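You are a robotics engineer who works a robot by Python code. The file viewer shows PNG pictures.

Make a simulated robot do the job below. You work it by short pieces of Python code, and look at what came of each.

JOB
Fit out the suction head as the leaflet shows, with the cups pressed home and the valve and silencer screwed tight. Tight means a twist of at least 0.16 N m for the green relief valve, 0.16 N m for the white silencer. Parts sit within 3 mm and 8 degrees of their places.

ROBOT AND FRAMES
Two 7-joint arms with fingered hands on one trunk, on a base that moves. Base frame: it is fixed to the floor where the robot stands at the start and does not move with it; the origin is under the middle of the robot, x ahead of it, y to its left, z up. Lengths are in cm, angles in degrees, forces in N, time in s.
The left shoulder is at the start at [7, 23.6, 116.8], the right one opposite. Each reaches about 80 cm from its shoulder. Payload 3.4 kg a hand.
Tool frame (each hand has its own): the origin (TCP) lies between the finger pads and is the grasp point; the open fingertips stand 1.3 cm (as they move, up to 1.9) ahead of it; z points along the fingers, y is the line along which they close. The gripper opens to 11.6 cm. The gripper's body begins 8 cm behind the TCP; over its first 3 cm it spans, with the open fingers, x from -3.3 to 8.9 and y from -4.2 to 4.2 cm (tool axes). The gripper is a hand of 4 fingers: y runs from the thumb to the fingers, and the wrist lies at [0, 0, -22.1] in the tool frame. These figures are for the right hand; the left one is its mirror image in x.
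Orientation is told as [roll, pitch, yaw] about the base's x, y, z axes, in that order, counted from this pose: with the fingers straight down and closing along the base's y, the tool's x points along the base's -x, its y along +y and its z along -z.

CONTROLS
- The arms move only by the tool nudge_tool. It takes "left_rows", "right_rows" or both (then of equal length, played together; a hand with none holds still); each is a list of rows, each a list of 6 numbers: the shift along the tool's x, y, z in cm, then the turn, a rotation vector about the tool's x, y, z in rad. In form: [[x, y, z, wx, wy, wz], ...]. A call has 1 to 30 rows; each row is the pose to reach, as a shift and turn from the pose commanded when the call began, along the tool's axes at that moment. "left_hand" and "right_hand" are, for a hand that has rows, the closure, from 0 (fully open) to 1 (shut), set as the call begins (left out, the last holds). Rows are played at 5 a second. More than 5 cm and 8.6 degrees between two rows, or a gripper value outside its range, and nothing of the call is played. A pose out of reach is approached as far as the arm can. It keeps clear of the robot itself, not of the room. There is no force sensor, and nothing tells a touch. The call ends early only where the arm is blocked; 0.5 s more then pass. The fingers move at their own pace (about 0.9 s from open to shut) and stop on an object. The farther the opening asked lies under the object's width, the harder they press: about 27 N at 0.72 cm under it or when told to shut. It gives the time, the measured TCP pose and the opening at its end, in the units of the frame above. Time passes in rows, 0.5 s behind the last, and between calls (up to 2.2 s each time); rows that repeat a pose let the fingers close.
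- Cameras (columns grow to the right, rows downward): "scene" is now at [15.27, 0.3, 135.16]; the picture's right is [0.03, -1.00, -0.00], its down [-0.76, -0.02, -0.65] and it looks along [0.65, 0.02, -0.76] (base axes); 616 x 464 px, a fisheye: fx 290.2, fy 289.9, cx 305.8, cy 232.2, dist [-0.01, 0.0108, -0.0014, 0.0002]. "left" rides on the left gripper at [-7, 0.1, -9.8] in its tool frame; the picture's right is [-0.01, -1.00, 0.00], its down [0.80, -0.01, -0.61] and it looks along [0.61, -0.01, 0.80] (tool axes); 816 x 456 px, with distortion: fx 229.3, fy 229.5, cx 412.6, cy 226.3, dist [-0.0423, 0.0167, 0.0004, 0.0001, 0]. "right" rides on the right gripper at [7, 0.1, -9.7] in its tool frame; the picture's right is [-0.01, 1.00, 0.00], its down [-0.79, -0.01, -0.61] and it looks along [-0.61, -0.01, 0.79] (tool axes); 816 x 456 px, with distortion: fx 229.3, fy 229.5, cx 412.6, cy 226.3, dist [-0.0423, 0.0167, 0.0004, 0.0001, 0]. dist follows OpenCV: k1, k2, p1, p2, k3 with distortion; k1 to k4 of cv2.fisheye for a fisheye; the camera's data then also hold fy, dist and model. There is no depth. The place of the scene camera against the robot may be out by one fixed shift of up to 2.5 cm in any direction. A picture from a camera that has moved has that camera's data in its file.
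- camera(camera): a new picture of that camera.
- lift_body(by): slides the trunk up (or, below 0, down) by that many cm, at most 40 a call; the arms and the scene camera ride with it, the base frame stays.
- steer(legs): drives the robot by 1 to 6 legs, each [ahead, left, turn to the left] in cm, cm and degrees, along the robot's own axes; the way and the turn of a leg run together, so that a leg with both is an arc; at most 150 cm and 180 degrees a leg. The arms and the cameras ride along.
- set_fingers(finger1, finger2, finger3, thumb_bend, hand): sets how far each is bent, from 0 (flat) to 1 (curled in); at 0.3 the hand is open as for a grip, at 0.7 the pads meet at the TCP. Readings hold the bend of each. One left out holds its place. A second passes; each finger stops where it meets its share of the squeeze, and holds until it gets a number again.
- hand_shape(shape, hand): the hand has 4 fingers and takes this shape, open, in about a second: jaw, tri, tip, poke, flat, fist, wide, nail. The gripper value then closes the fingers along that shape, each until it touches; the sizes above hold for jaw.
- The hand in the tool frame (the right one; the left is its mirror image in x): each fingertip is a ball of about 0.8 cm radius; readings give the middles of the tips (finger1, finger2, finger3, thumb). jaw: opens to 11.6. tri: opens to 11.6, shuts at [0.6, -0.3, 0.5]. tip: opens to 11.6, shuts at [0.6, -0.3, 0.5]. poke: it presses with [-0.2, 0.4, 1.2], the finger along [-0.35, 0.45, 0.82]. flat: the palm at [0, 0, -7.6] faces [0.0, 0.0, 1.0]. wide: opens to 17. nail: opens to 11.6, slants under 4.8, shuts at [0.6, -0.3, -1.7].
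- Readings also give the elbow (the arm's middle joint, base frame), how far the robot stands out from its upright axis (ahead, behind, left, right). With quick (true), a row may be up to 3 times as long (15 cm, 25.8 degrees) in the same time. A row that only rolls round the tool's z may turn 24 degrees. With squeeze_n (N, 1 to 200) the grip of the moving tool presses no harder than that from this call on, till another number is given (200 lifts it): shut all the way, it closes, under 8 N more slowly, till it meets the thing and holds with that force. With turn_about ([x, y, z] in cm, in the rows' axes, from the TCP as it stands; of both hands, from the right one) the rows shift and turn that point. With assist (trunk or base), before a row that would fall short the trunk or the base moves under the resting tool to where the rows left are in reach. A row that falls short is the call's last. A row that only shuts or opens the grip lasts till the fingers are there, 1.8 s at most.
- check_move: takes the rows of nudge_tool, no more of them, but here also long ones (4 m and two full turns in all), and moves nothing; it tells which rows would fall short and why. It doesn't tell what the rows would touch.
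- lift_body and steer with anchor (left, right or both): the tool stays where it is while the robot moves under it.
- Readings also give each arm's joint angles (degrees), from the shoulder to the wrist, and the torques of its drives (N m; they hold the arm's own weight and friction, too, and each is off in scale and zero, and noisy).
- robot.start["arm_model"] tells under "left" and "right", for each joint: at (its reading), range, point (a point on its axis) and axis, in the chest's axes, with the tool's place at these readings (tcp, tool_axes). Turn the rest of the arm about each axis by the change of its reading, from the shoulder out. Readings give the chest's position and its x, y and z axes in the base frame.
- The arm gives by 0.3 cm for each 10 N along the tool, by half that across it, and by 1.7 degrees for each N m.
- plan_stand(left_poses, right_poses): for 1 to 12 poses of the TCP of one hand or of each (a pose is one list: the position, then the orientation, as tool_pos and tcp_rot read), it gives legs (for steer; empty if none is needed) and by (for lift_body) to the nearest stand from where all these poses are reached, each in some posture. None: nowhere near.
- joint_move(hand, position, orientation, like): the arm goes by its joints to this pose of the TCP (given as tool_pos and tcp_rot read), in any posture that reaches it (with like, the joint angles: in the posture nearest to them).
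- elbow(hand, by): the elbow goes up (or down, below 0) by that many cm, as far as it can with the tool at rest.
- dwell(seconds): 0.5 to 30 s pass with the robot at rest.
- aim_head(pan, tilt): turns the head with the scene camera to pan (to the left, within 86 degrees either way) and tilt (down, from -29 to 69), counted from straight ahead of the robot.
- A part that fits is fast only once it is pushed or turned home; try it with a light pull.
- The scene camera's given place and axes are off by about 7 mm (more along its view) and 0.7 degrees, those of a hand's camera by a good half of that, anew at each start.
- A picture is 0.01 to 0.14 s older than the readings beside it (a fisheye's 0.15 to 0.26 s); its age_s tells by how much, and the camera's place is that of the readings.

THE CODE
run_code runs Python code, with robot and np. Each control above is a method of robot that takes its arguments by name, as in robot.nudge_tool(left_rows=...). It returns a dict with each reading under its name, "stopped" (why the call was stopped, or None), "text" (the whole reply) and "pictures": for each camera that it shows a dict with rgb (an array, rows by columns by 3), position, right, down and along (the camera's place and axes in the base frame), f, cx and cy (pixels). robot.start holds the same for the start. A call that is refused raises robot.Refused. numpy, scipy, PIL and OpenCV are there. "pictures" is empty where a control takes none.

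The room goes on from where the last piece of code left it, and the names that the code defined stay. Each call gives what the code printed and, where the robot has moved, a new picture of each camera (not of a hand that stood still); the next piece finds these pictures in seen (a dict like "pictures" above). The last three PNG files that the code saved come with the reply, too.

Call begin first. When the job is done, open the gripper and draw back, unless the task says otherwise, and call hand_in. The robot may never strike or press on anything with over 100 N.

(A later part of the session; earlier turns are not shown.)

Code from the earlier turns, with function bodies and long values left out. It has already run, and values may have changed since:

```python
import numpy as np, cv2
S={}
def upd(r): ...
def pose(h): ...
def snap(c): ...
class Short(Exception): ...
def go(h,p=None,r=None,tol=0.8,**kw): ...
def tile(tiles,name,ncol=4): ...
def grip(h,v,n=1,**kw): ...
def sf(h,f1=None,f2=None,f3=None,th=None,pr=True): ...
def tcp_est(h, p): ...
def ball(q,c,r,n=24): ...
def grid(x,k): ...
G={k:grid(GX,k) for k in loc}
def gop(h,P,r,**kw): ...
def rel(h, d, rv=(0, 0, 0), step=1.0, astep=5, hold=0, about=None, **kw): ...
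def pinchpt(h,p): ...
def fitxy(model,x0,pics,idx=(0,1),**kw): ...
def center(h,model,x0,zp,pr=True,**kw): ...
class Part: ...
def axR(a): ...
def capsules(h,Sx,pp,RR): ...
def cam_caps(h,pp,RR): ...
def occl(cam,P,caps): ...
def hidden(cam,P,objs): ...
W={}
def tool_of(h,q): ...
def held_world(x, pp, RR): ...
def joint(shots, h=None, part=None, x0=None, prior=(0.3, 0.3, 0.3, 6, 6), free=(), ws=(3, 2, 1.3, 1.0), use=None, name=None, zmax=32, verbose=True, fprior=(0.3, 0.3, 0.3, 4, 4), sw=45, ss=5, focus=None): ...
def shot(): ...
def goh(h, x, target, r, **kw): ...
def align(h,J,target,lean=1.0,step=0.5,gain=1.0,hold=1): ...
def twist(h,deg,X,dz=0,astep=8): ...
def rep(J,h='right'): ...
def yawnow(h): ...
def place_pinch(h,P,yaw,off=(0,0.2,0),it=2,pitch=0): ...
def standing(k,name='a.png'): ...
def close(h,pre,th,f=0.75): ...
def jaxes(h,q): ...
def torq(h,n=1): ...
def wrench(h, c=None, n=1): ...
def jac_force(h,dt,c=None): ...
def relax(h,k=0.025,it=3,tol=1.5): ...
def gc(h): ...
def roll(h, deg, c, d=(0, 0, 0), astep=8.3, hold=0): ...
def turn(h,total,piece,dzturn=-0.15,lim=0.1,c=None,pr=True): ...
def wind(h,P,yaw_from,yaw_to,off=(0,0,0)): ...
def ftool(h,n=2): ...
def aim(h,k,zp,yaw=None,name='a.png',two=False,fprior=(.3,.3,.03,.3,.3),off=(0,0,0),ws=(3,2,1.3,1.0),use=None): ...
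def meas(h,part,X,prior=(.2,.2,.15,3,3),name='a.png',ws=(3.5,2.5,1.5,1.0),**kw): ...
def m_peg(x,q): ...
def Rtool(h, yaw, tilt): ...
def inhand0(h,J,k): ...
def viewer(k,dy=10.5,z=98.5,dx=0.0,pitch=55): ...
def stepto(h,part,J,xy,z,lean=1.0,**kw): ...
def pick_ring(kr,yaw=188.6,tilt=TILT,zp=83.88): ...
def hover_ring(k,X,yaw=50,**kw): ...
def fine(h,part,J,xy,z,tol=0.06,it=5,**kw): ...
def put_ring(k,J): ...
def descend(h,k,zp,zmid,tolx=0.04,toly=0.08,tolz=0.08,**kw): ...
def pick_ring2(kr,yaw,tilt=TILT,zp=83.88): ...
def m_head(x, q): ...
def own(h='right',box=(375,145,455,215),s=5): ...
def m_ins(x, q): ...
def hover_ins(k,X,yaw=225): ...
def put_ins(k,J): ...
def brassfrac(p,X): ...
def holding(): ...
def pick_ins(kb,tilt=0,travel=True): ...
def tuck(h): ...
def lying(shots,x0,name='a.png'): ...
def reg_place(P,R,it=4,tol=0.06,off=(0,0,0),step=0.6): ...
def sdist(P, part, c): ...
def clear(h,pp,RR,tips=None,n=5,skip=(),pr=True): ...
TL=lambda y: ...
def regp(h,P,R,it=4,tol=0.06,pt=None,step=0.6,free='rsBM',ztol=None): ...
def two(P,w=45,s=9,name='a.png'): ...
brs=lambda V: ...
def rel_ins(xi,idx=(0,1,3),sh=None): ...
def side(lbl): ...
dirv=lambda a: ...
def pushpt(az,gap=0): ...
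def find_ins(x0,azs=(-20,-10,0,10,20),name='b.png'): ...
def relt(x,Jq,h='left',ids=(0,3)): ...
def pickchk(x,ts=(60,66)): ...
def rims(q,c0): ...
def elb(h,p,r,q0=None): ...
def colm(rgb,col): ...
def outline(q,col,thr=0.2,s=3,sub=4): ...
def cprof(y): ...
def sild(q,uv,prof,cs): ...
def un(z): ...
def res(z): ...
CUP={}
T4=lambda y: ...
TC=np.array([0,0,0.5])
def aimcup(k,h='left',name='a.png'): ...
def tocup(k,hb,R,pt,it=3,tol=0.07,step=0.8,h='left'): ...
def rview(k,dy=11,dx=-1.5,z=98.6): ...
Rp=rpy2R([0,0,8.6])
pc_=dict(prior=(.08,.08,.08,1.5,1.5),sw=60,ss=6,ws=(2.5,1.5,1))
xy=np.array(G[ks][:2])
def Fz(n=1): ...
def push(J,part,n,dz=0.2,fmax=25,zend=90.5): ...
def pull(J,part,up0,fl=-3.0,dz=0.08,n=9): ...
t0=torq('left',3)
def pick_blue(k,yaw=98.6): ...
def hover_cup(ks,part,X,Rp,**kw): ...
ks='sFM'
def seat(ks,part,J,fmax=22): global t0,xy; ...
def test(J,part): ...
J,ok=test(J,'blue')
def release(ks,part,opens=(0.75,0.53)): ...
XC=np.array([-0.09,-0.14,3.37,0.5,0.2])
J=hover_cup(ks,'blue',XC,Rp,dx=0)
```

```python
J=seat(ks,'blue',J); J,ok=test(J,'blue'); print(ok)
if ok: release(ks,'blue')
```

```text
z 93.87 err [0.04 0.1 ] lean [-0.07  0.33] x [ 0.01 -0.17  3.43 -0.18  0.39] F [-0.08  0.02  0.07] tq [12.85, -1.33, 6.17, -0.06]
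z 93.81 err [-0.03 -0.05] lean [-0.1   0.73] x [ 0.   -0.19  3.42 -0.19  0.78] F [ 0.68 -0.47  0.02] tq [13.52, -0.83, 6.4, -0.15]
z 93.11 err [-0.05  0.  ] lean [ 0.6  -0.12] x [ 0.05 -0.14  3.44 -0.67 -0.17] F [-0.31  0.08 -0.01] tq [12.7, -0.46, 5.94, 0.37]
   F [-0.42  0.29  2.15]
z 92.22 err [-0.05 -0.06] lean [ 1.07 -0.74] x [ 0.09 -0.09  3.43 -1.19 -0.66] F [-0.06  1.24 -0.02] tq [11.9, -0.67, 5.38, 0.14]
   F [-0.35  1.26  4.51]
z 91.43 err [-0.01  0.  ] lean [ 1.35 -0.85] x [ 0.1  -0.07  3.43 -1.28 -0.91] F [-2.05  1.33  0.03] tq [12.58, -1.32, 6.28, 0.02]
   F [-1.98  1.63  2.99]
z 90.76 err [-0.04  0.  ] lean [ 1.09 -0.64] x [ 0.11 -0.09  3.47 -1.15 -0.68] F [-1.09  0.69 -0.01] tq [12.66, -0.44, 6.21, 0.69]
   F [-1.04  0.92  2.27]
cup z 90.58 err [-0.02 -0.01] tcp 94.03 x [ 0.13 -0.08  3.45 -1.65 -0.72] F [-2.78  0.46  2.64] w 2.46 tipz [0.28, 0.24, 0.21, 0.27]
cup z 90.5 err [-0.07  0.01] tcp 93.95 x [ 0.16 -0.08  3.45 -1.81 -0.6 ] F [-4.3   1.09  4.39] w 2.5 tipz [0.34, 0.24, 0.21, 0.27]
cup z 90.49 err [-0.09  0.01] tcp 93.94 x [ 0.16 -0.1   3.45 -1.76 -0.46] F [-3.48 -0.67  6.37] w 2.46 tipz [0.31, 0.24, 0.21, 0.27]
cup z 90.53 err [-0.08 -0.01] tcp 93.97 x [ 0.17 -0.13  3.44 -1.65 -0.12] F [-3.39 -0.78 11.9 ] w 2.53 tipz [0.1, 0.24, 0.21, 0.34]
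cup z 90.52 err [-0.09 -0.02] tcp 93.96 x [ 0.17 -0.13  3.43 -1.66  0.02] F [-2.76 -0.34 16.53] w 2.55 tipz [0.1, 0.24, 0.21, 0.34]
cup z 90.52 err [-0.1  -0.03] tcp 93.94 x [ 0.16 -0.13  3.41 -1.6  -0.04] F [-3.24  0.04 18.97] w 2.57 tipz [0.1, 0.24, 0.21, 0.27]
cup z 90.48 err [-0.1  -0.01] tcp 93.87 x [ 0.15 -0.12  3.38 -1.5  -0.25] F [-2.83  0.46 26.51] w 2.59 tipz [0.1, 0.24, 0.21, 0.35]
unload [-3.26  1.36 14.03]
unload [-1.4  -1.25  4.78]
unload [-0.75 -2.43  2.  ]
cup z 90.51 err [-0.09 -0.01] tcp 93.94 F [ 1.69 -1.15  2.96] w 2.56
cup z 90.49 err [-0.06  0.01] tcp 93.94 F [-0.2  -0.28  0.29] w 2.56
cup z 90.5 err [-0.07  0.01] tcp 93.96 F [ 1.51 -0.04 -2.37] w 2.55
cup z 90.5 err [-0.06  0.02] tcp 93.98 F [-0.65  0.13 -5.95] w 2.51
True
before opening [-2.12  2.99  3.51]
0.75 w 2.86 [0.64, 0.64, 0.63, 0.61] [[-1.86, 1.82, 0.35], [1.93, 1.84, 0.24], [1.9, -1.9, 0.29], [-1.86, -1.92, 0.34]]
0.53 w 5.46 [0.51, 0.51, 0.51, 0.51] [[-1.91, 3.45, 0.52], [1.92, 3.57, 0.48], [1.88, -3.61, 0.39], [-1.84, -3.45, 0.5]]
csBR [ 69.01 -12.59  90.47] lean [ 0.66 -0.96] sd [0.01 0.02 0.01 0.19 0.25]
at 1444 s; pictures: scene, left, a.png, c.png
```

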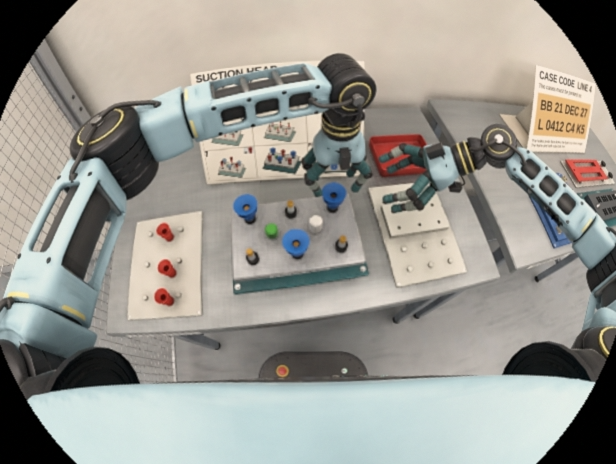

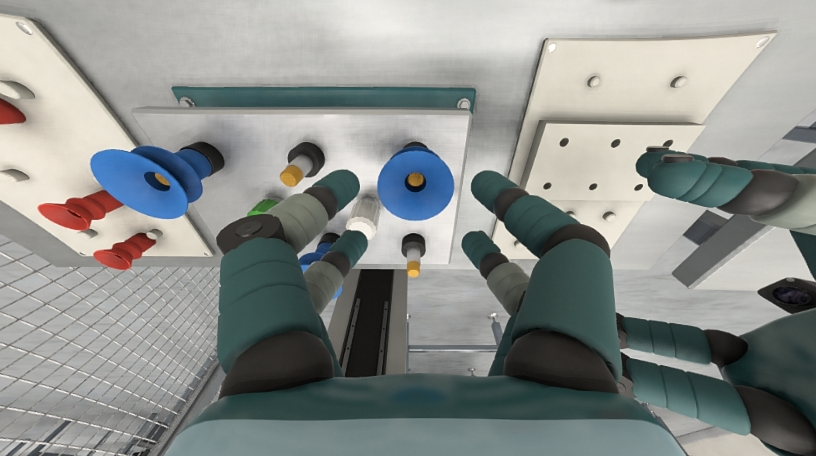

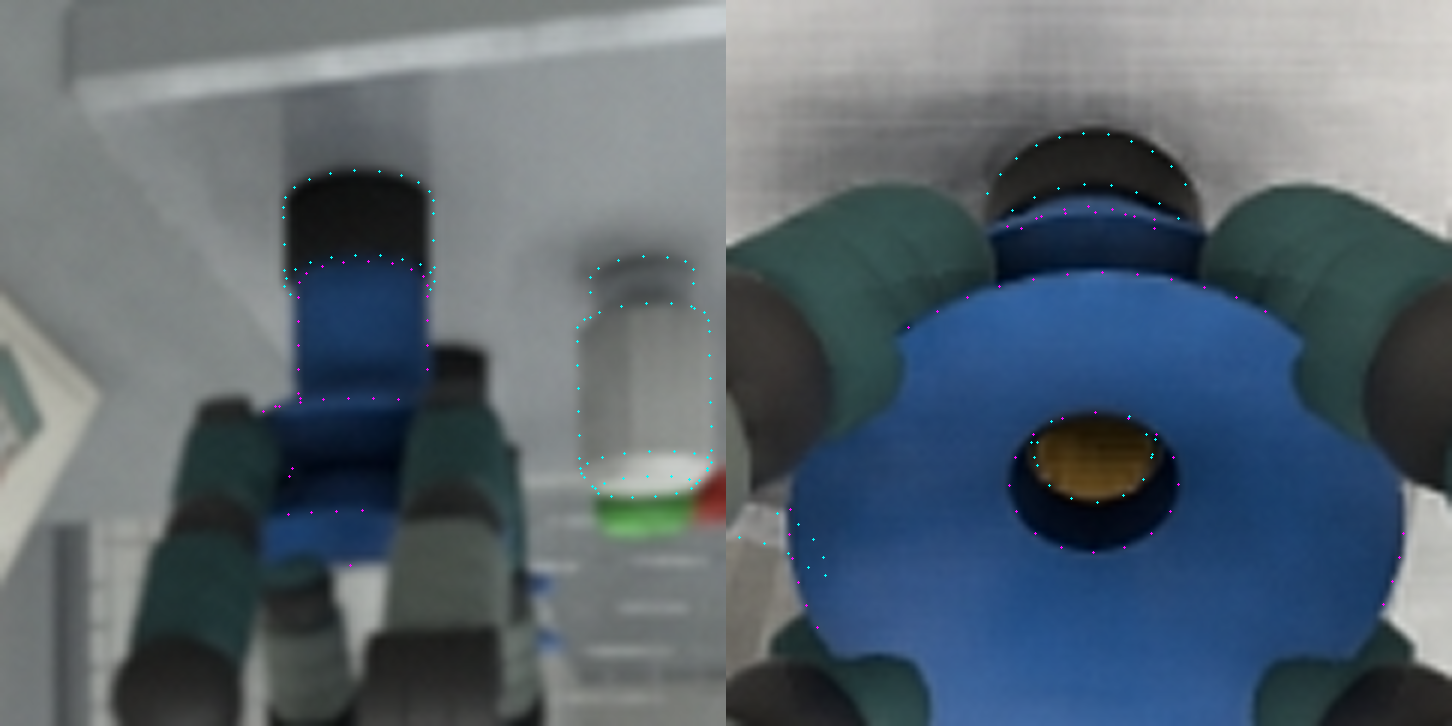

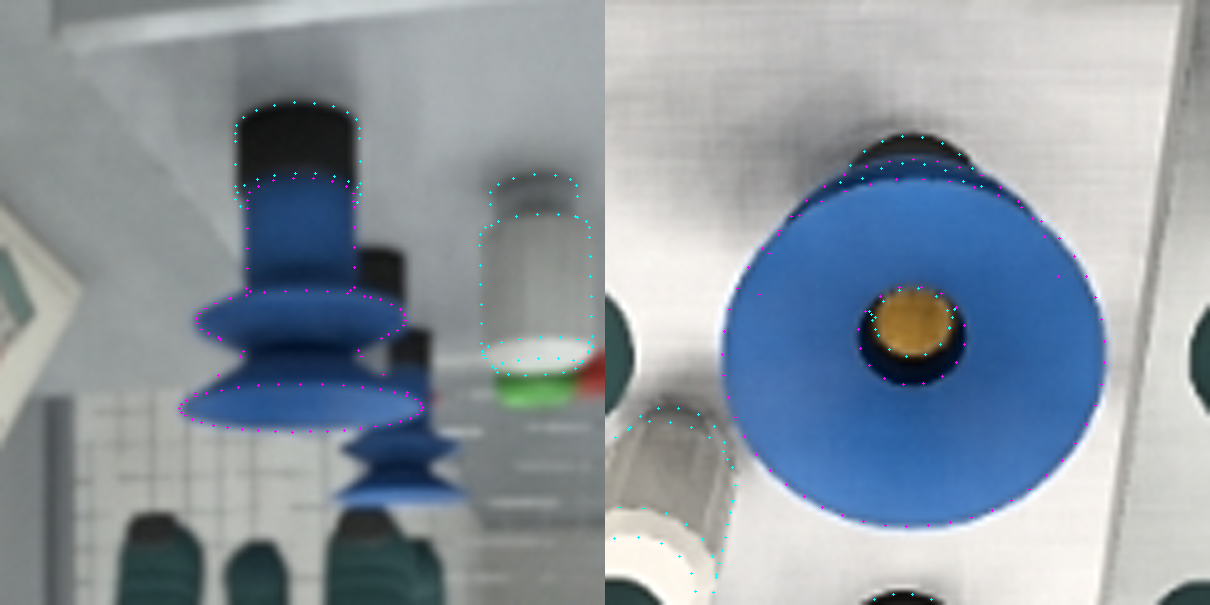

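```python
rel('left',[0,0,2]); go('left',[64,16,101],Rp,show=False); rview('sFL',dx=-1,z=99.5); clear('right',*pose('right'),n=3)
k='red1'; c=CUP[k]; go('left',c+[0,0,10],Rp); grip('left',0.66,2)
tocup(k,6.3,Rp,TC,it=1); clear('left',c+[0,0,3.2]-Rp@TC,Rp,skip=(k,))
tocup(k,3.25,Rp,TC,it=3); t0=torq('left',2)
for v in (0.85,0.93,1.0): grip('left',v,2)
print(Fz(2))
J=joint([{'left':snap('left')}],'left','red',np.array([0,0,3.7,0,0]),use=lambda n:False,name='b.png',prior=(.2,.2,.3,4,4),sw=60,ss=6) if W.pop(k) else None
```

```text
[(2.36, 'th.tip', 'csFM'), (3.7, 'th.tip', 'sil'), (3.74, 'th.mid', 'csFM')]
left t 1452.7 pos [65.21, 27.07, 92.92] rot [-0.4, 0.0, 8.8] w 5.45 q [76.1, 74.6, -90.2, 106.1, -97.3, 77.7, -49.1]
0.66 w 3.9 [0.57, 0.57, 0.57, 0.56] [[-1.88, 2.85, 0.37], [1.9, 2.75, 0.5], [1.9, -2.64, 0.48], [-1.88, -2.78, 0.36]]
cup [65.06 27.35 82.84] err [-0.07  0.29 -3.14] [0.39 0.03 0.  ]
cup [65.1  27.36 82.86] err [ 0.05 -0.03  0.03] [0.4  0.03 0.  ]
[(2.3, 'f3.tip', 'tray'), (2.31, 'f2.tip', 'tray'), (2.41, 'f1.tip', 'tray'), (2.42, 'th.tip', 'tray'), (3.57, 'f3.mid', 'tray')]
cup [65.1  27.36 82.86] err [ 0.05 -0.03 -3.02] [0.4  0.03 0.  ]
cup [65.14 27.38 82.85] err [-0.04  0.06 -0.08] [0.37 0.02 0.  ]
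cup [65.08 27.43 82.86] err [ 0.06 -0.05  0.07] [0.34 0.06 0.  ]
cup [65.   27.32 82.87] err [-0.02 -0.1  -0.04] [0.34 0.01 0.  ]
0.85 w 1.7 [0.64, 0.64, 0.64, 0.64] [[-1.9, 1.68, 0.57], [1.91, 1.6, 0.42], [1.9, -1.7, 0.47], [-1.85, -1.71, 0.51]]
0.93 w 0.88 [0.72, 0.72, 0.71, 0.67] [[-1.91, 0.47, 0.25], [1.83, 0.57, 0.16], [1.91, -0.72, 0.22], [-1.86, -0.8, 0.2]]
1.0 w 0.69 [0.7, 0.71, 0.68, 0.66] [[-1.89, 0.94, 0.4], [1.94, 0.65, 0.38], [1.94, -1.07, 0.46], [-1.88, -1.36, 0.45]]
[-0.12 -0.11 -0.04]
held [ 0.07 -0.18  3.55  0.22 -0.62] sd [0.06 0.08 0.04 0.51 1.1 ] n [33] world [64.97 27.22 83.21] lean [-0.11 -0.3 ]
at 1463 s; pictures: scene, right, left, a.png, b.png
```

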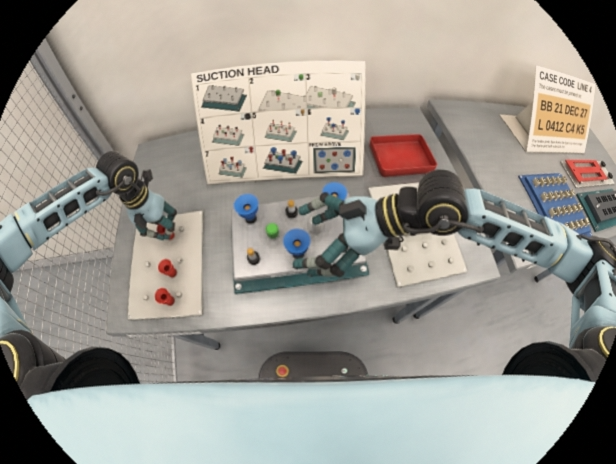

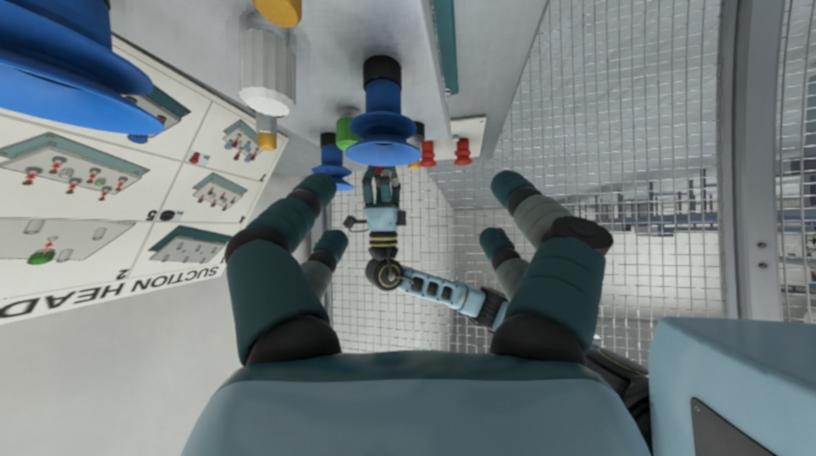

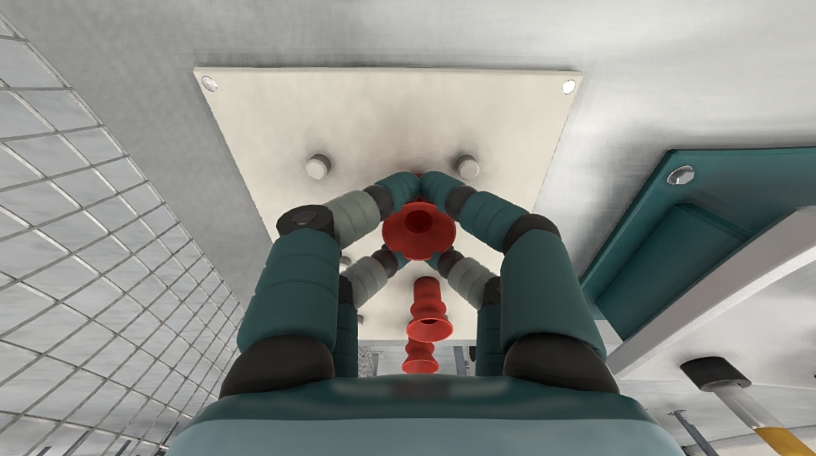

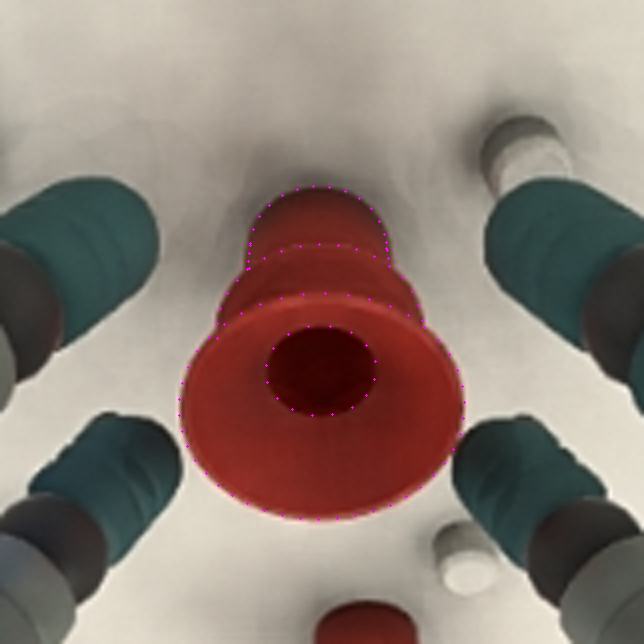

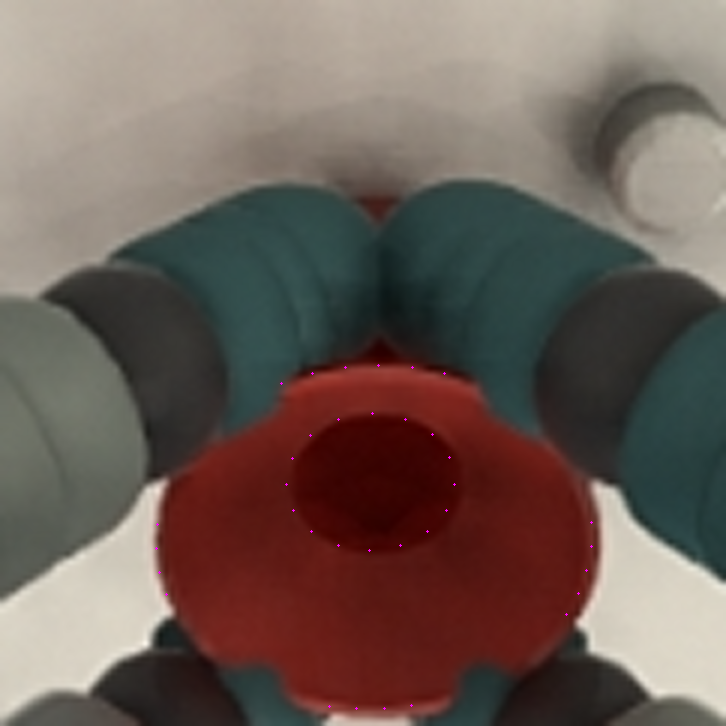

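```python
def watch(n=6,part='red',X=(0,-0.1,3.55,0,0)):
    T=[]
    for i in range(n):
        upd(robot.dwell(seconds=0.5)); J=joint([{'left':snap('left')}],'left',part,np.array(X,float),use=lambda n:False,name='-',prior=(.2,.2,.3,4,4),sw=60,ss=3,verbose=False); T+=J['tiles']
        print(S['left_width'],[t[1:] for t in S['left_fingertips']],J['x'])
    tile(T,'a.png',3); return J
J=watch()
```

```text
0.63 [[0.52, 0.32], [0.39, 0.24], [-0.77, 0.34], [-0.91, 0.35]] [-0.07 -0.28  3.38  0.83  0.21]
0.63 [[0.52, 0.32], [0.39, 0.24], [-0.77, 0.34], [-0.91, 0.35]] [-0.07 -0.29  3.37  0.85  0.31]
0.63 [[0.52, 0.32], [0.39, 0.24], [-0.77, 0.34], [-0.91, 0.35]] [-0.07 -0.28  3.37  0.83  0.23]
0.63 [[0.52, 0.32], [0.39, 0.24], [-0.77, 0.34], [-0.91, 0.35]] [-0.07 -0.29  3.37  0.83  0.32]
0.63 [[0.52, 0.32], [0.39, 0.24], [-0.77, 0.34], [-0.91, 0.35]] [-0.06 -0.28  3.37  0.78  0.27]
0.63 [[0.52, 0.32], [0.39, 0.24], [-0.77, 0.34], [-0.91, 0.35]] [-0.06 -0.29  3.37  0.75  0.4 ]
at 1466 s; pictures: scene, a.png
```

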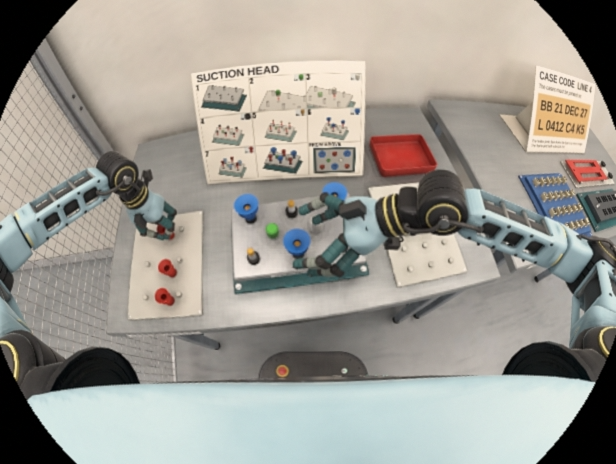

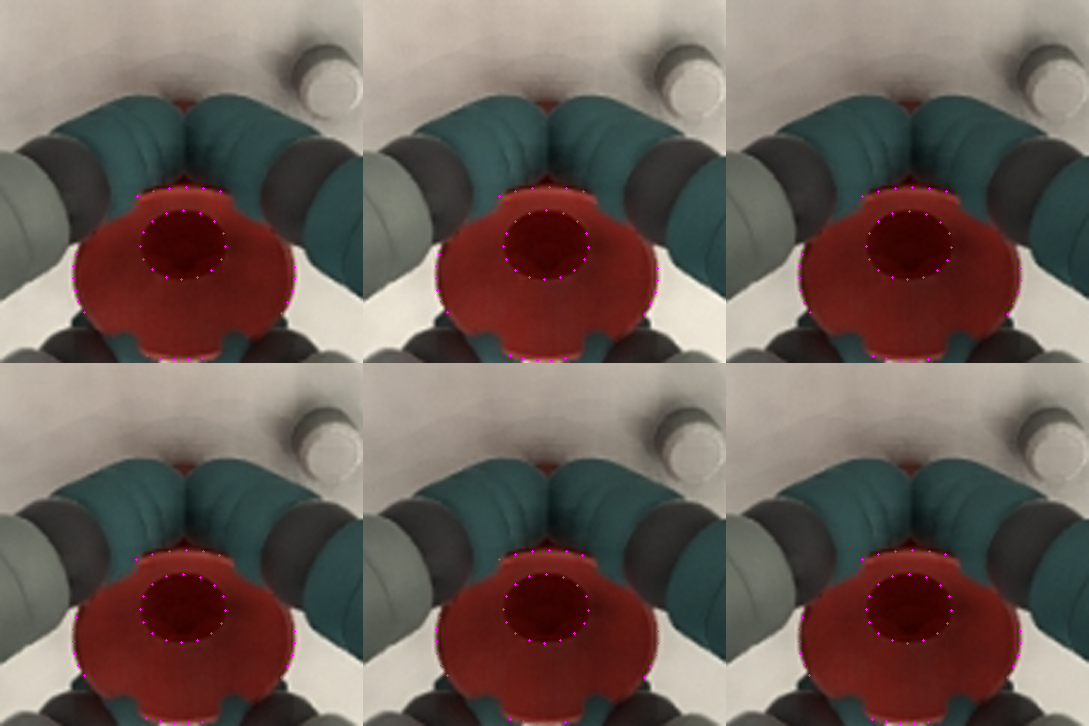

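```python
XC=J['x'].copy(); ks='sFL'
rel('left',[0,0,2],step=0.4); print(S['left_width'],S['left_fingertips'])
Rv=Rtool('right',110,52); clear('right',np.array([63.5,-7,99.8]),Rv,n=3); go('right',[63.5,-7,99.8],Rv)
rel('left',[0,0,100.5-pose('left')[0][2]],step=2); print(S['left_width'],S['left_fingertips'])
goh('left',XC,[*G[ks][:2],97],Rp,show=False); goh('left',XC,[*G[ks][:2],94.6],Rp,hold=1,step=1)
J=meas('left','red',XC,prior=(.15,.15,.15,3,3),sw=60,ss=6)
```

```text
0.63 [[-1.92, 0.52, 0.32], [1.89, 0.39, 0.24], [1.96, -0.77, 0.34], [-1.82, -0.83, 0.36]]
[(2.67, 'f1.tip', 'csFM'), (3.95, 'th.mid', 'csBR'), (3.98, 'th.tip', 'isBM')]
right t 1469.6 pos [63.34, -7.13, 99.81] rot [0.3, -51.9, 109.7] w 8.13 q [57.2, 36.7, -67.2, 97.0, -70.3, 67.0, 26.2]
0.08 [[-1.92, 0.52, 0.32], [1.89, 0.45, 0.42], [1.96, -0.77, 0.34], [-1.9, -0.57, 0.42]]
left t 1475.3 pos [56.76, 3.95, 97.9] rot [0.0, 0.1, 8.5] w 0.05 q [83.3, 48.4, -91.6, 129.2, -97.7, 87.7, -0.7]
held [-0.01 -0.33  3.45  0.35  1.69] sd [0.02 0.04 0.02 0.32 0.64] n [30, 34] world [56.75  3.59 94.47] lean [-0.26  1.74]
at 1475 s; pictures: scene, right, left, a.png
```

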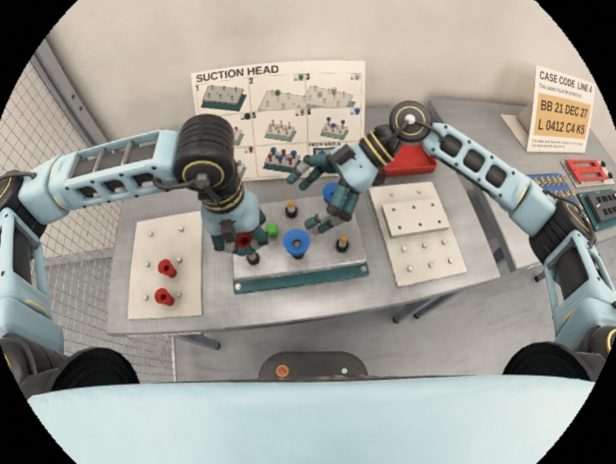

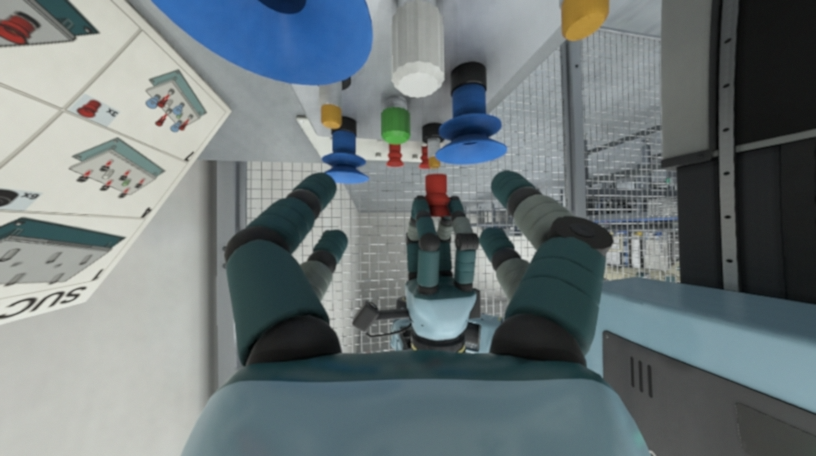

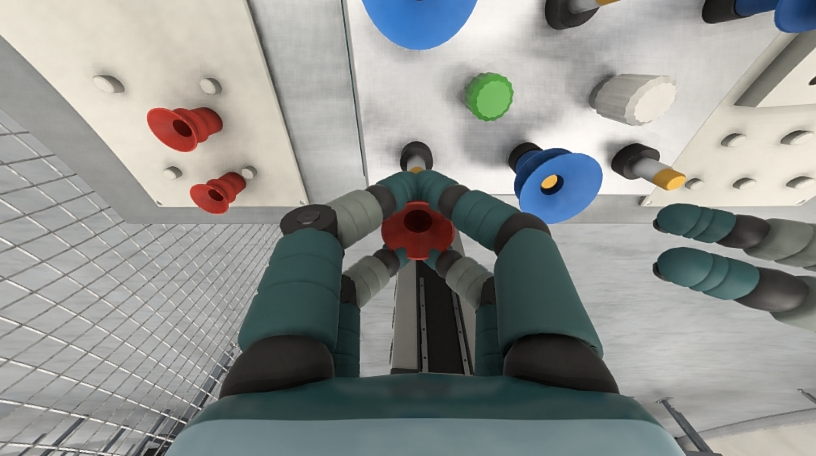

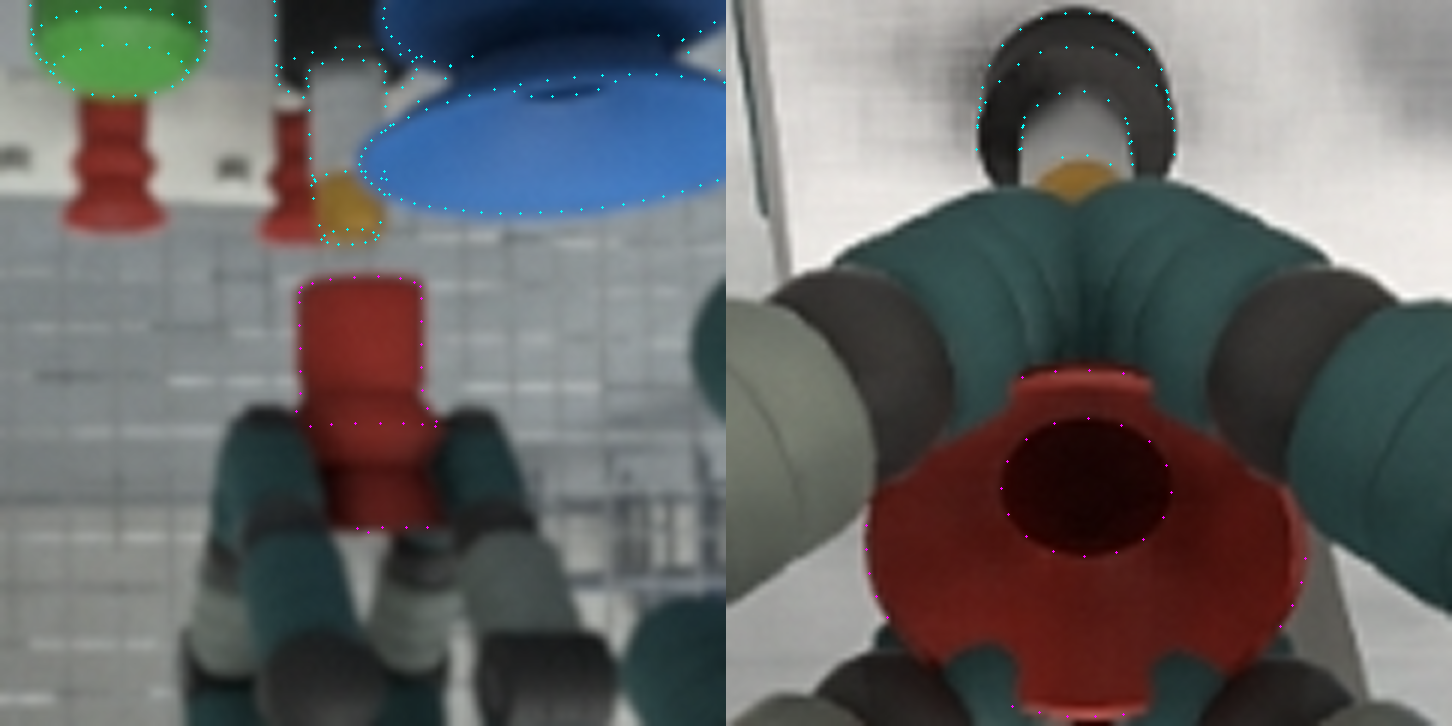

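```python
def push(J,part,n,dz=0.2,fmax=25,zend=90.5):
    x0=J['x'].copy()
    for i in range(n):
        rel('left',[0,0,-dz],hold=1); f=Fz(2); J=meas('left',part,J['x'],verbose=False,**pc_)
        print('cup z',round(J['c'][2],2),'err',J['c'][:2]-xy,'tcp',round(J['tool'][0][2],2),'x',J['x'],'F',f,'w',S['left_width'],'tips',[t[1:] for t in S['left_fingertips']])
        if f[2]>fmax or x0[2]-J['x'][2]>0.35: break
    return J
pc_=dict(prior=(.1,.1,.1,1.5,1.5),sw=60,ss=6,ws=(3,2,1.3,1))
J=seat(ks,'red',J)
```

```text
z 93.75 err [ 0.09 -0.  ] lean [-0.27 -0.18] x [-0.   -0.33  3.48  0.41  1.74] F [-0.41 -0.24  0.  ] tq [9.19, 0.02, 5.17, 0.84]
z 93.71 err [-0.12  0.03] lean [ 0.27 -0.26] x [-0.   -0.32  3.48  0.39  1.64] F [ 0.49 -0.68  0.12] tq [9.35, -0.47, 6.2, 0.49]
z 93.8 err [0.03 0.13] lean [ 0.4  -0.29] x [-0.01 -0.32  3.47  0.36  1.61] F [ 0.25 -0.45  0.01] tq [10.03, -0.56, 5.97, 0.47]
z 93.79 err [-0.02 -0.05] lean [ 0.31 -0.2 ] x [-0.   -0.33  3.48  0.39  1.7 ] F [ 0.05 -0.26  0.04] tq [9.57, 0.44, 5.92, 1.02]
z 92.94 err [0.   0.07] lean [ 0.32 -0.29] x [-0.01 -0.32  3.47  0.45  1.6 ] F [-0.46 -0.25 -0.01] tq [9.15, 0.84, 5.12, 1.11]
   F [-0.34  0.03  1.92]
z 92.29 err [-0.02  0.01] lean [ 0.11 -0.42] x [-0.01 -0.32  3.49  0.65  1.51] F [-0.3  -0.27 -0.08] tq [9.13, 0.46, 5.52, 0.84]
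   F [-0.26  0.08  1.04]
z 91.33 err [0.09 0.08] lean [-0.15 -0.73] x [-0.06 -0.3   3.48  1.05  1.25] F [-0.24 -0.26 -0.04] tq [9.21, 0.67, 5.41, 0.92]
   F [-0.21  0.05  1.13]
z 90.86 err [ 0.06 -0.01] lean [-0.14 -0.71] x [-0.03 -0.3   3.48  0.82  1.28] F [-0.86  0.36 -0.01] tq [9.2, -0.46, 6.05, 0.6]
   F [-0.83  0.8   0.57]
cup z 90.67 err [ 0.06 -0.05] tcp 94.12 x [-0.05 -0.29  3.43  0.65  1.32] F [-0.86  1.33  1.32] w 0.03 tips [[0.37, 0.27], [0.45, 0.42], [-0.72, 0.25], [-0.52, 0.28]]
cup z 90.54 err [0.04 0.03] tcp 93.98 x [-0.06 -0.32  3.43  0.85  1.69] F [-1.47  0.17  1.01] w 0.03 tips [[0.37, 0.27], [0.45, 0.42], [-0.72, 0.25], [-0.52, 0.28]]
cup z 90.53 err [0.06 0.01] tcp 93.95 x [-0.08 -0.32  3.41  1.16  1.95] F [-0.82  1.83  5.94] w 0.04 tips [[0.37, 0.27], [0.45, 0.42], [-0.72, 0.25], [-0.52, 0.28]]
cup z 90.52 err [0.07 0.01] tcp 93.93 x [-0.09 -0.32  3.4   1.32  2.09] F [-0.5   2.47  8.97] w 0.05 tips [[0.37, 0.27], [0.45, 0.42], [-0.72, 0.25], [-0.52, 0.28]]
cup z 90.54 err [ 0.06 -0.02] tcp 93.89 x [-0.06 -0.32  3.34  0.92  2.35] F [-3.26  3.25 15.42] w 0.08 tips [[0.37, 0.27], [0.45, 0.42], [-0.67, 0.36], [-0.52, 0.28]]
cup z 90.56 err [ 0.06 -0.02] tcp 93.86 x [-0.06 -0.31  3.29  0.67  2.28] F [-1.56  3.61 20.33] w 0.1 tips [[0.37, 0.27], [0.45, 0.42], [-0.67, 0.36], [-0.52, 0.28]]
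cup z 90.58 err [ 0.07 -0.02] tcp 93.82 x [-0.07 -0.29  3.23  0.58  2.25] F [-1.11  3.98 25.33] w 0.12 tips [[0.37, 0.27], [0.34, 0.29], [-0.67, 0.36], [-0.52, 0.28]]
at 1490 s; pictures: scene, left, a.png
```

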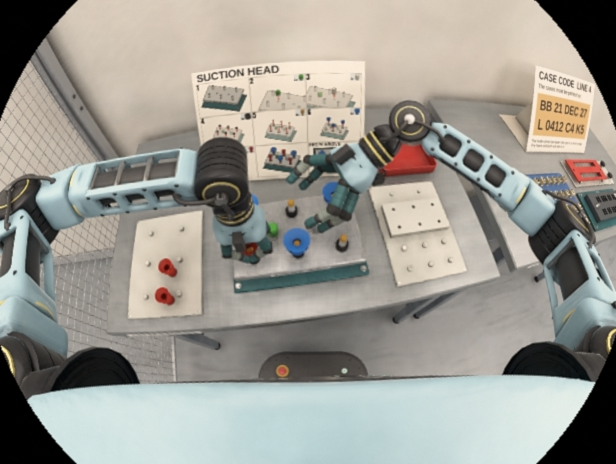

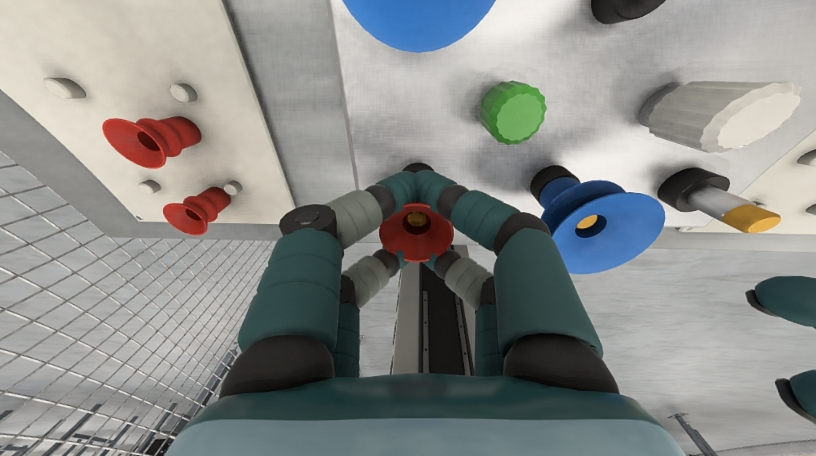

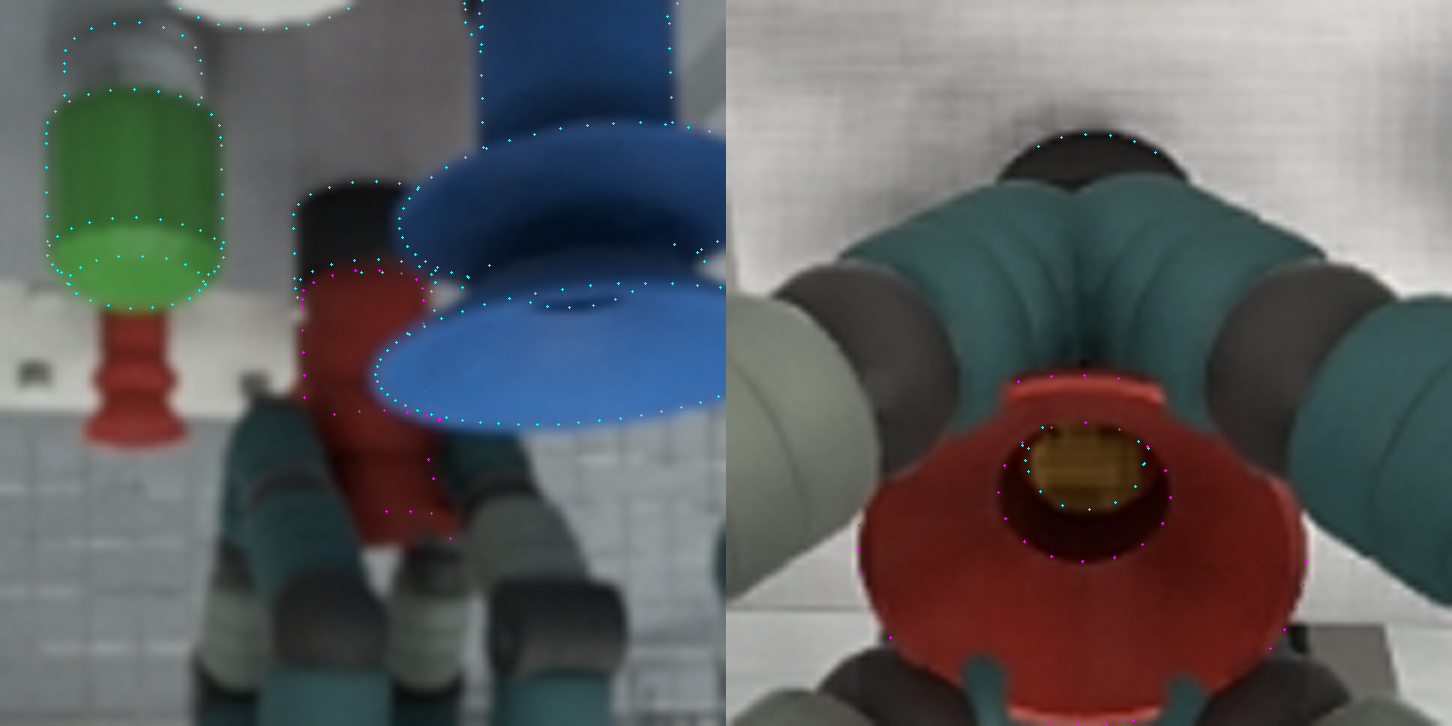

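```python
def test(J,part):
    f=Fz(2)
    while f[2]>4: rel('left',np.r_[np.clip(f[:2]*0.02,-.06,.06),min(0.6,(f[2]-2)*0.033)],step=0.2,hold=1); f=Fz(2); print('unload',f)
    z0=None
    for i in range(14):
        up_=(0.08 if f[2]>-0.5 else 0.05) if f[2]>-2.7 else 0
        rel('left',np.r_[np.clip(f[:2]*0.025,-.05,.05),up_],hold=1); f=Fz(3); J=meas('left',part,J['x'],verbose=False,**pc_); z0=z0 or J['c'][2]
        print('cup z',round(J['c'][2],2),'err',J['c'][:2]-xy,'tcp',round(J['tool'][0][2],2),'F',f,'w',S['left_width'])
        if J['c'][2]>z0+0.17: return J,False
        if f[2]<-2.7 and np.hypot(*f[:2])<1.3: return J,True
    return J,None
J,ok=test(J,'red'); print(ok)
if ok: release(ks,'red',(0.85,0.66))
```

```text
unload [-0.92  1.39 12.44]
unload [-1.03  0.63  3.41]
cup z 90.59 err [0.05 0.01] tcp 93.9 F [ 1.93 -0.05  1.13] w 0.11
cup z 90.58 err [0.06 0.01] tcp 93.93 F [ 0.45 -0.3  -4.42] w 0.1
True
before opening [-0.02  0.23  5.64]
0.85 w 1.81 [0.64, 0.64, 0.63, 0.64] [[-1.89, 1.71, 0.51], [1.92, 1.71, 0.45], [1.87, -1.64, 0.46], [-1.9, -1.67, 0.47]]
0.66 w 3.92 [0.57, 0.57, 0.56, 0.56] [[-1.91, 2.76, 0.46], [1.87, 2.82, 0.48], [1.92, -2.76, 0.5], [-1.91, -2.78, 0.44]]
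csFL [56.93  3.69 90.52] lean [-0.54  0.21] sd [0.02 0.02 0.01 0.22 0.23]
at 1503 s; pictures: scene, left, a.png, c.png
```

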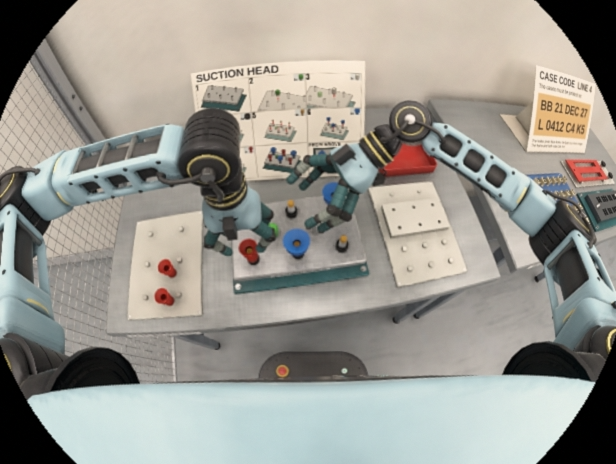

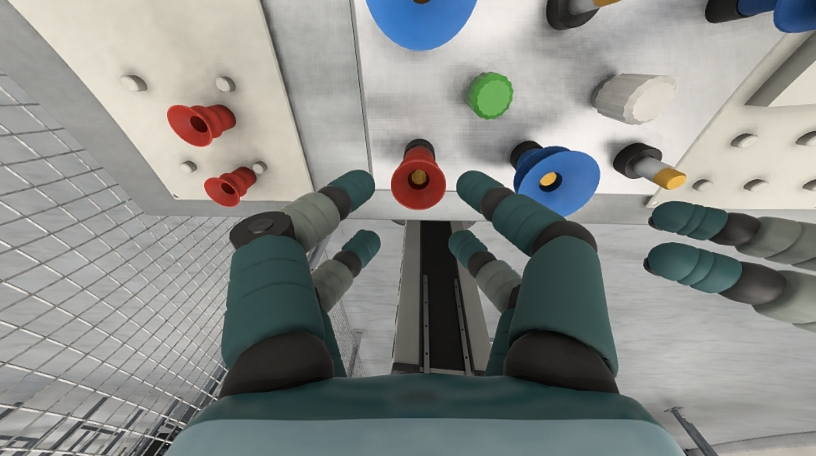

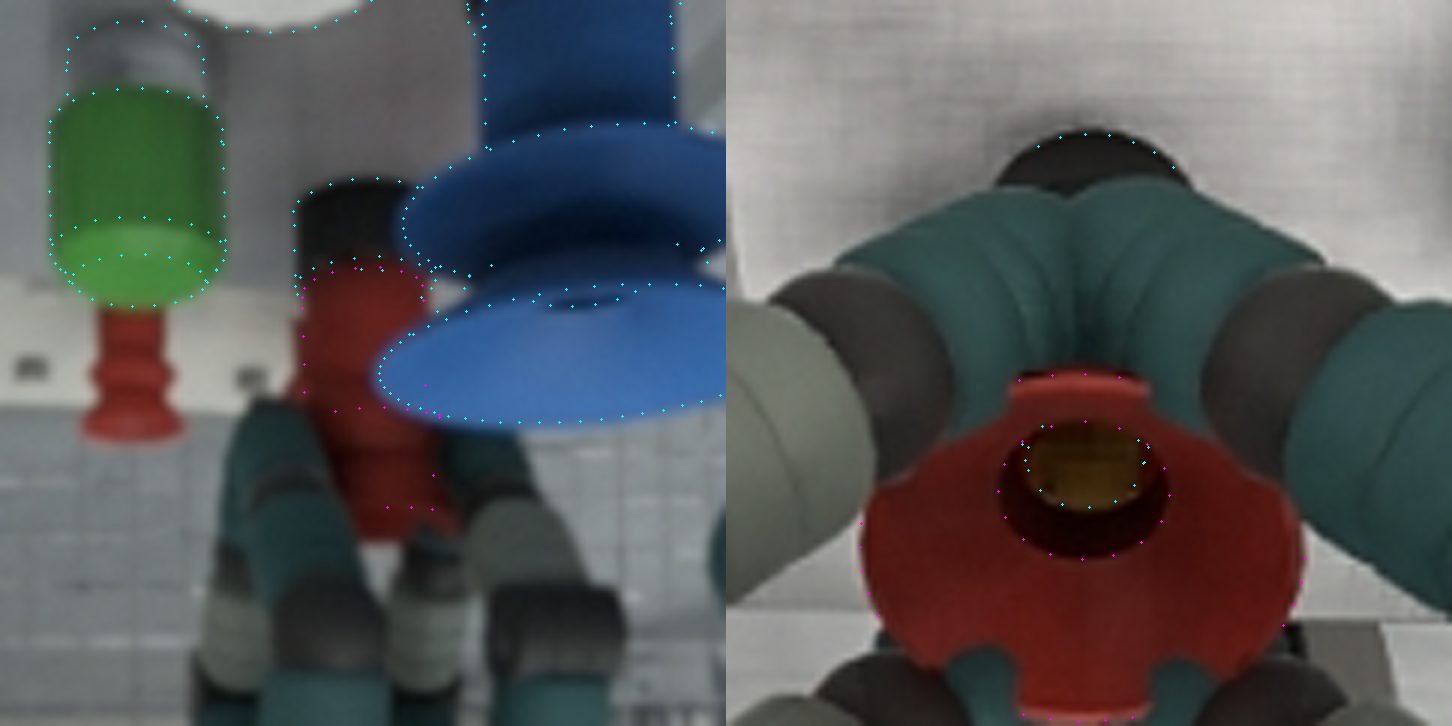

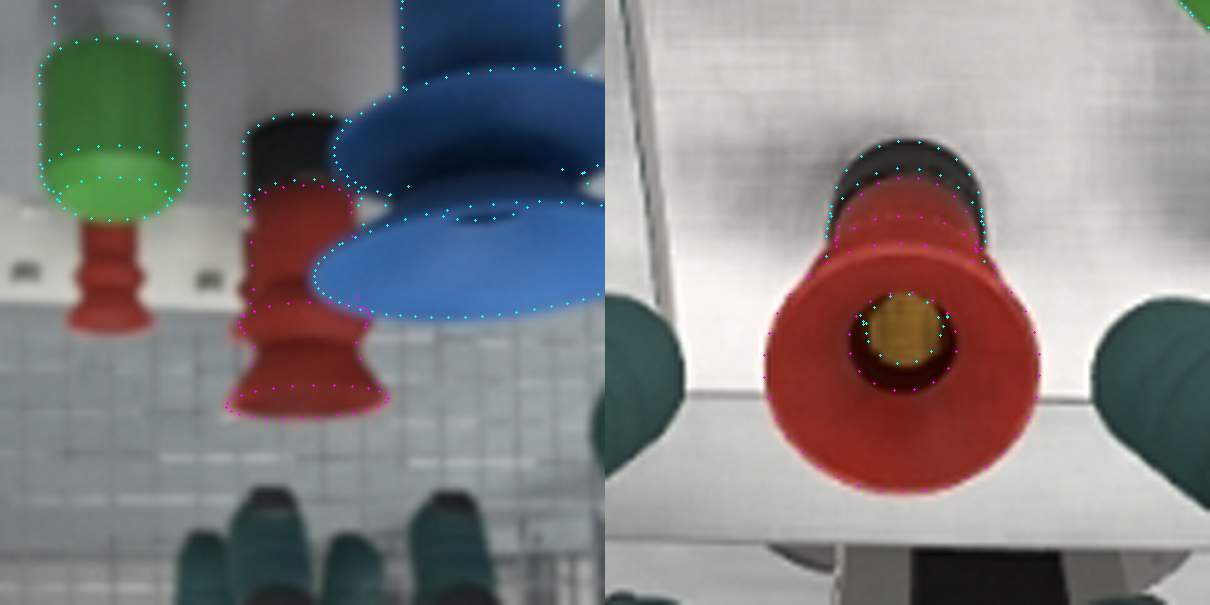

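```python
def pick_red(k,via):
    c=CUP[k]; p=pose('left')[0]
    if p[2]<100: rel('left',[0,0,100.5-p[2]],step=2)
    for v in via: go('left',v,Rp,show=False)
    go('left',c+[0,0,8],Rp); print(S['left_elbow'])
    tocup(k,6.0,Rp,TC,it=1); o=clear('left',c+[0,0,3.2]-Rp@TC,Rp,skip=(k,),n=3)
    if o[0][0]<0.3: raise Short('no room')
    tocup(k,3.25,Rp,TC,it=3)
    for v in (0.85,0.93,1.0): grip('left',v,2)
    W.pop(k); upd(robot.dwell(seconds=0.5)); rel('left',[0,0,1.5],step=0.4,hold=1)
    J=joint([{'left':snap('left')}],'left','red',np.array([0,-0.2,3.45,0,0]),use=lambda n:False,name='b.png',prior=(.2,.2,.3,4,4),sw=60,ss=5,ws=(5,3,2,1))
    if abs(J['x'][2]-3.45)>0.3 or np.abs(J['x'][3:]).max()>6: raise Short('odd grip')
    return J['x']
ks='sBM'; rel('left',[0,0,1.5])
Rv=Rtool('right',78,52); pv=np.array([64.5,-15.5,99.8]); print(elb('right',pv,Rv)); clear('right',pv,Rv,n=3); go('right',pv,Rv)
clear('left',np.r_[G[ks][:2],93.8],Rp,T4(2.8),skip=('sBM','isBM','rsBM'))
XC=pick_red('red2',[[59,15,100]])
```

```text
(array([ 49.52,  62.72, -65.59, 120.11, -82.83,  42.26,  52.78]), np.float64(0.0), array([ 40.9 , -55.51, 115.5 ]))
[(2.85, 'th.tip', 'csBR'), (3.6, 'f1.tip', 'isFR'), (4.27, 'th.mid', 'csBR')]
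right t 1506.0 pos [64.31, -15.4, 100.13] rot [0.2, -51.8, 78.0] w 8.13 q [50.9, 63.4, -66.6, 121.3, -83.0, 42.1, 53.9]
[(1.2, 'f3.tip', 'sil'), (1.39, 'f3.mid', 'sil'), (1.53, 'f2.tip', 'valve'), (1.68, 'f1.mid', 'csBL'), (1.68, 'f2.mid', 'csBL')]
left t 1509.0 pos [55.29, 24.57, 91.02] rot [-0.1, -0.1, 8.7] w 3.92 q [70.6, 88.1, -94.3, 128.4, -105.9, 71.7, -38.6]
[32.07, 41.97, 123.33]
cup [55.59 24.66 82.84] err [ 0.28 -0.02 -1.6 ] [0.06 0.14 0.  ]
cup [55.6  24.65 82.85] err [ 0.01 -0.08  0.15] [0.1  0.23 0.  ]
[(2.28, 'f3.tip', 'tray'), (2.3, 'f2.tip', 'tray'), (2.32, 'f1.tip', 'tray')]
cup [55.59 24.65 82.85] err [ 0.01 -0.08 -2.6 ] [0.1  0.23 0.  ]
cup [55.62 24.69 82.88] err [-0.07 -0.01  0.06] [0.16 0.16 0.  ]
cup [55.59 24.65 82.88] err [ 0.01 -0.03 -0.09] [0.14 0.23 0.  ]
cup [55.65 24.63 82.86] err [0.01 0.03 0.07] [0.18 0.21 0.  ]
0.85 w 1.62 [0.64, 0.65, 0.64, 0.64] [[-1.94, 1.56, 0.41], [1.89, 1.6, 0.42], [1.93, -1.56, 0.53], [-1.94, -1.62, 0.49]]
0.93 w 0.74 [0.72, 0.72, 0.71, 0.69] [[-1.89, 0.47, 0.26], [1.88, 0.47, 0.19], [1.86, -0.75, 0.28], [-1.9, -0.59, 0.13]]
1.0 w 0.53 [0.73, 0.73, 0.72, 0.77] [[-1.91, 0.35, 0.13], [1.91, 0.33, 0.07], [1.99, -0.58, 0.25], [-1.87, -0.52, 0.17]]
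held [-0.07 -0.22  3.28  0.31  0.88] sd [0.06 0.08 0.05 0.6  1.31] n [26] world [55.73 24.38 84.9 ] lean [-0.66  1.01]
at 1518 s; pictures: scene, right, left, a.png, b.png
```

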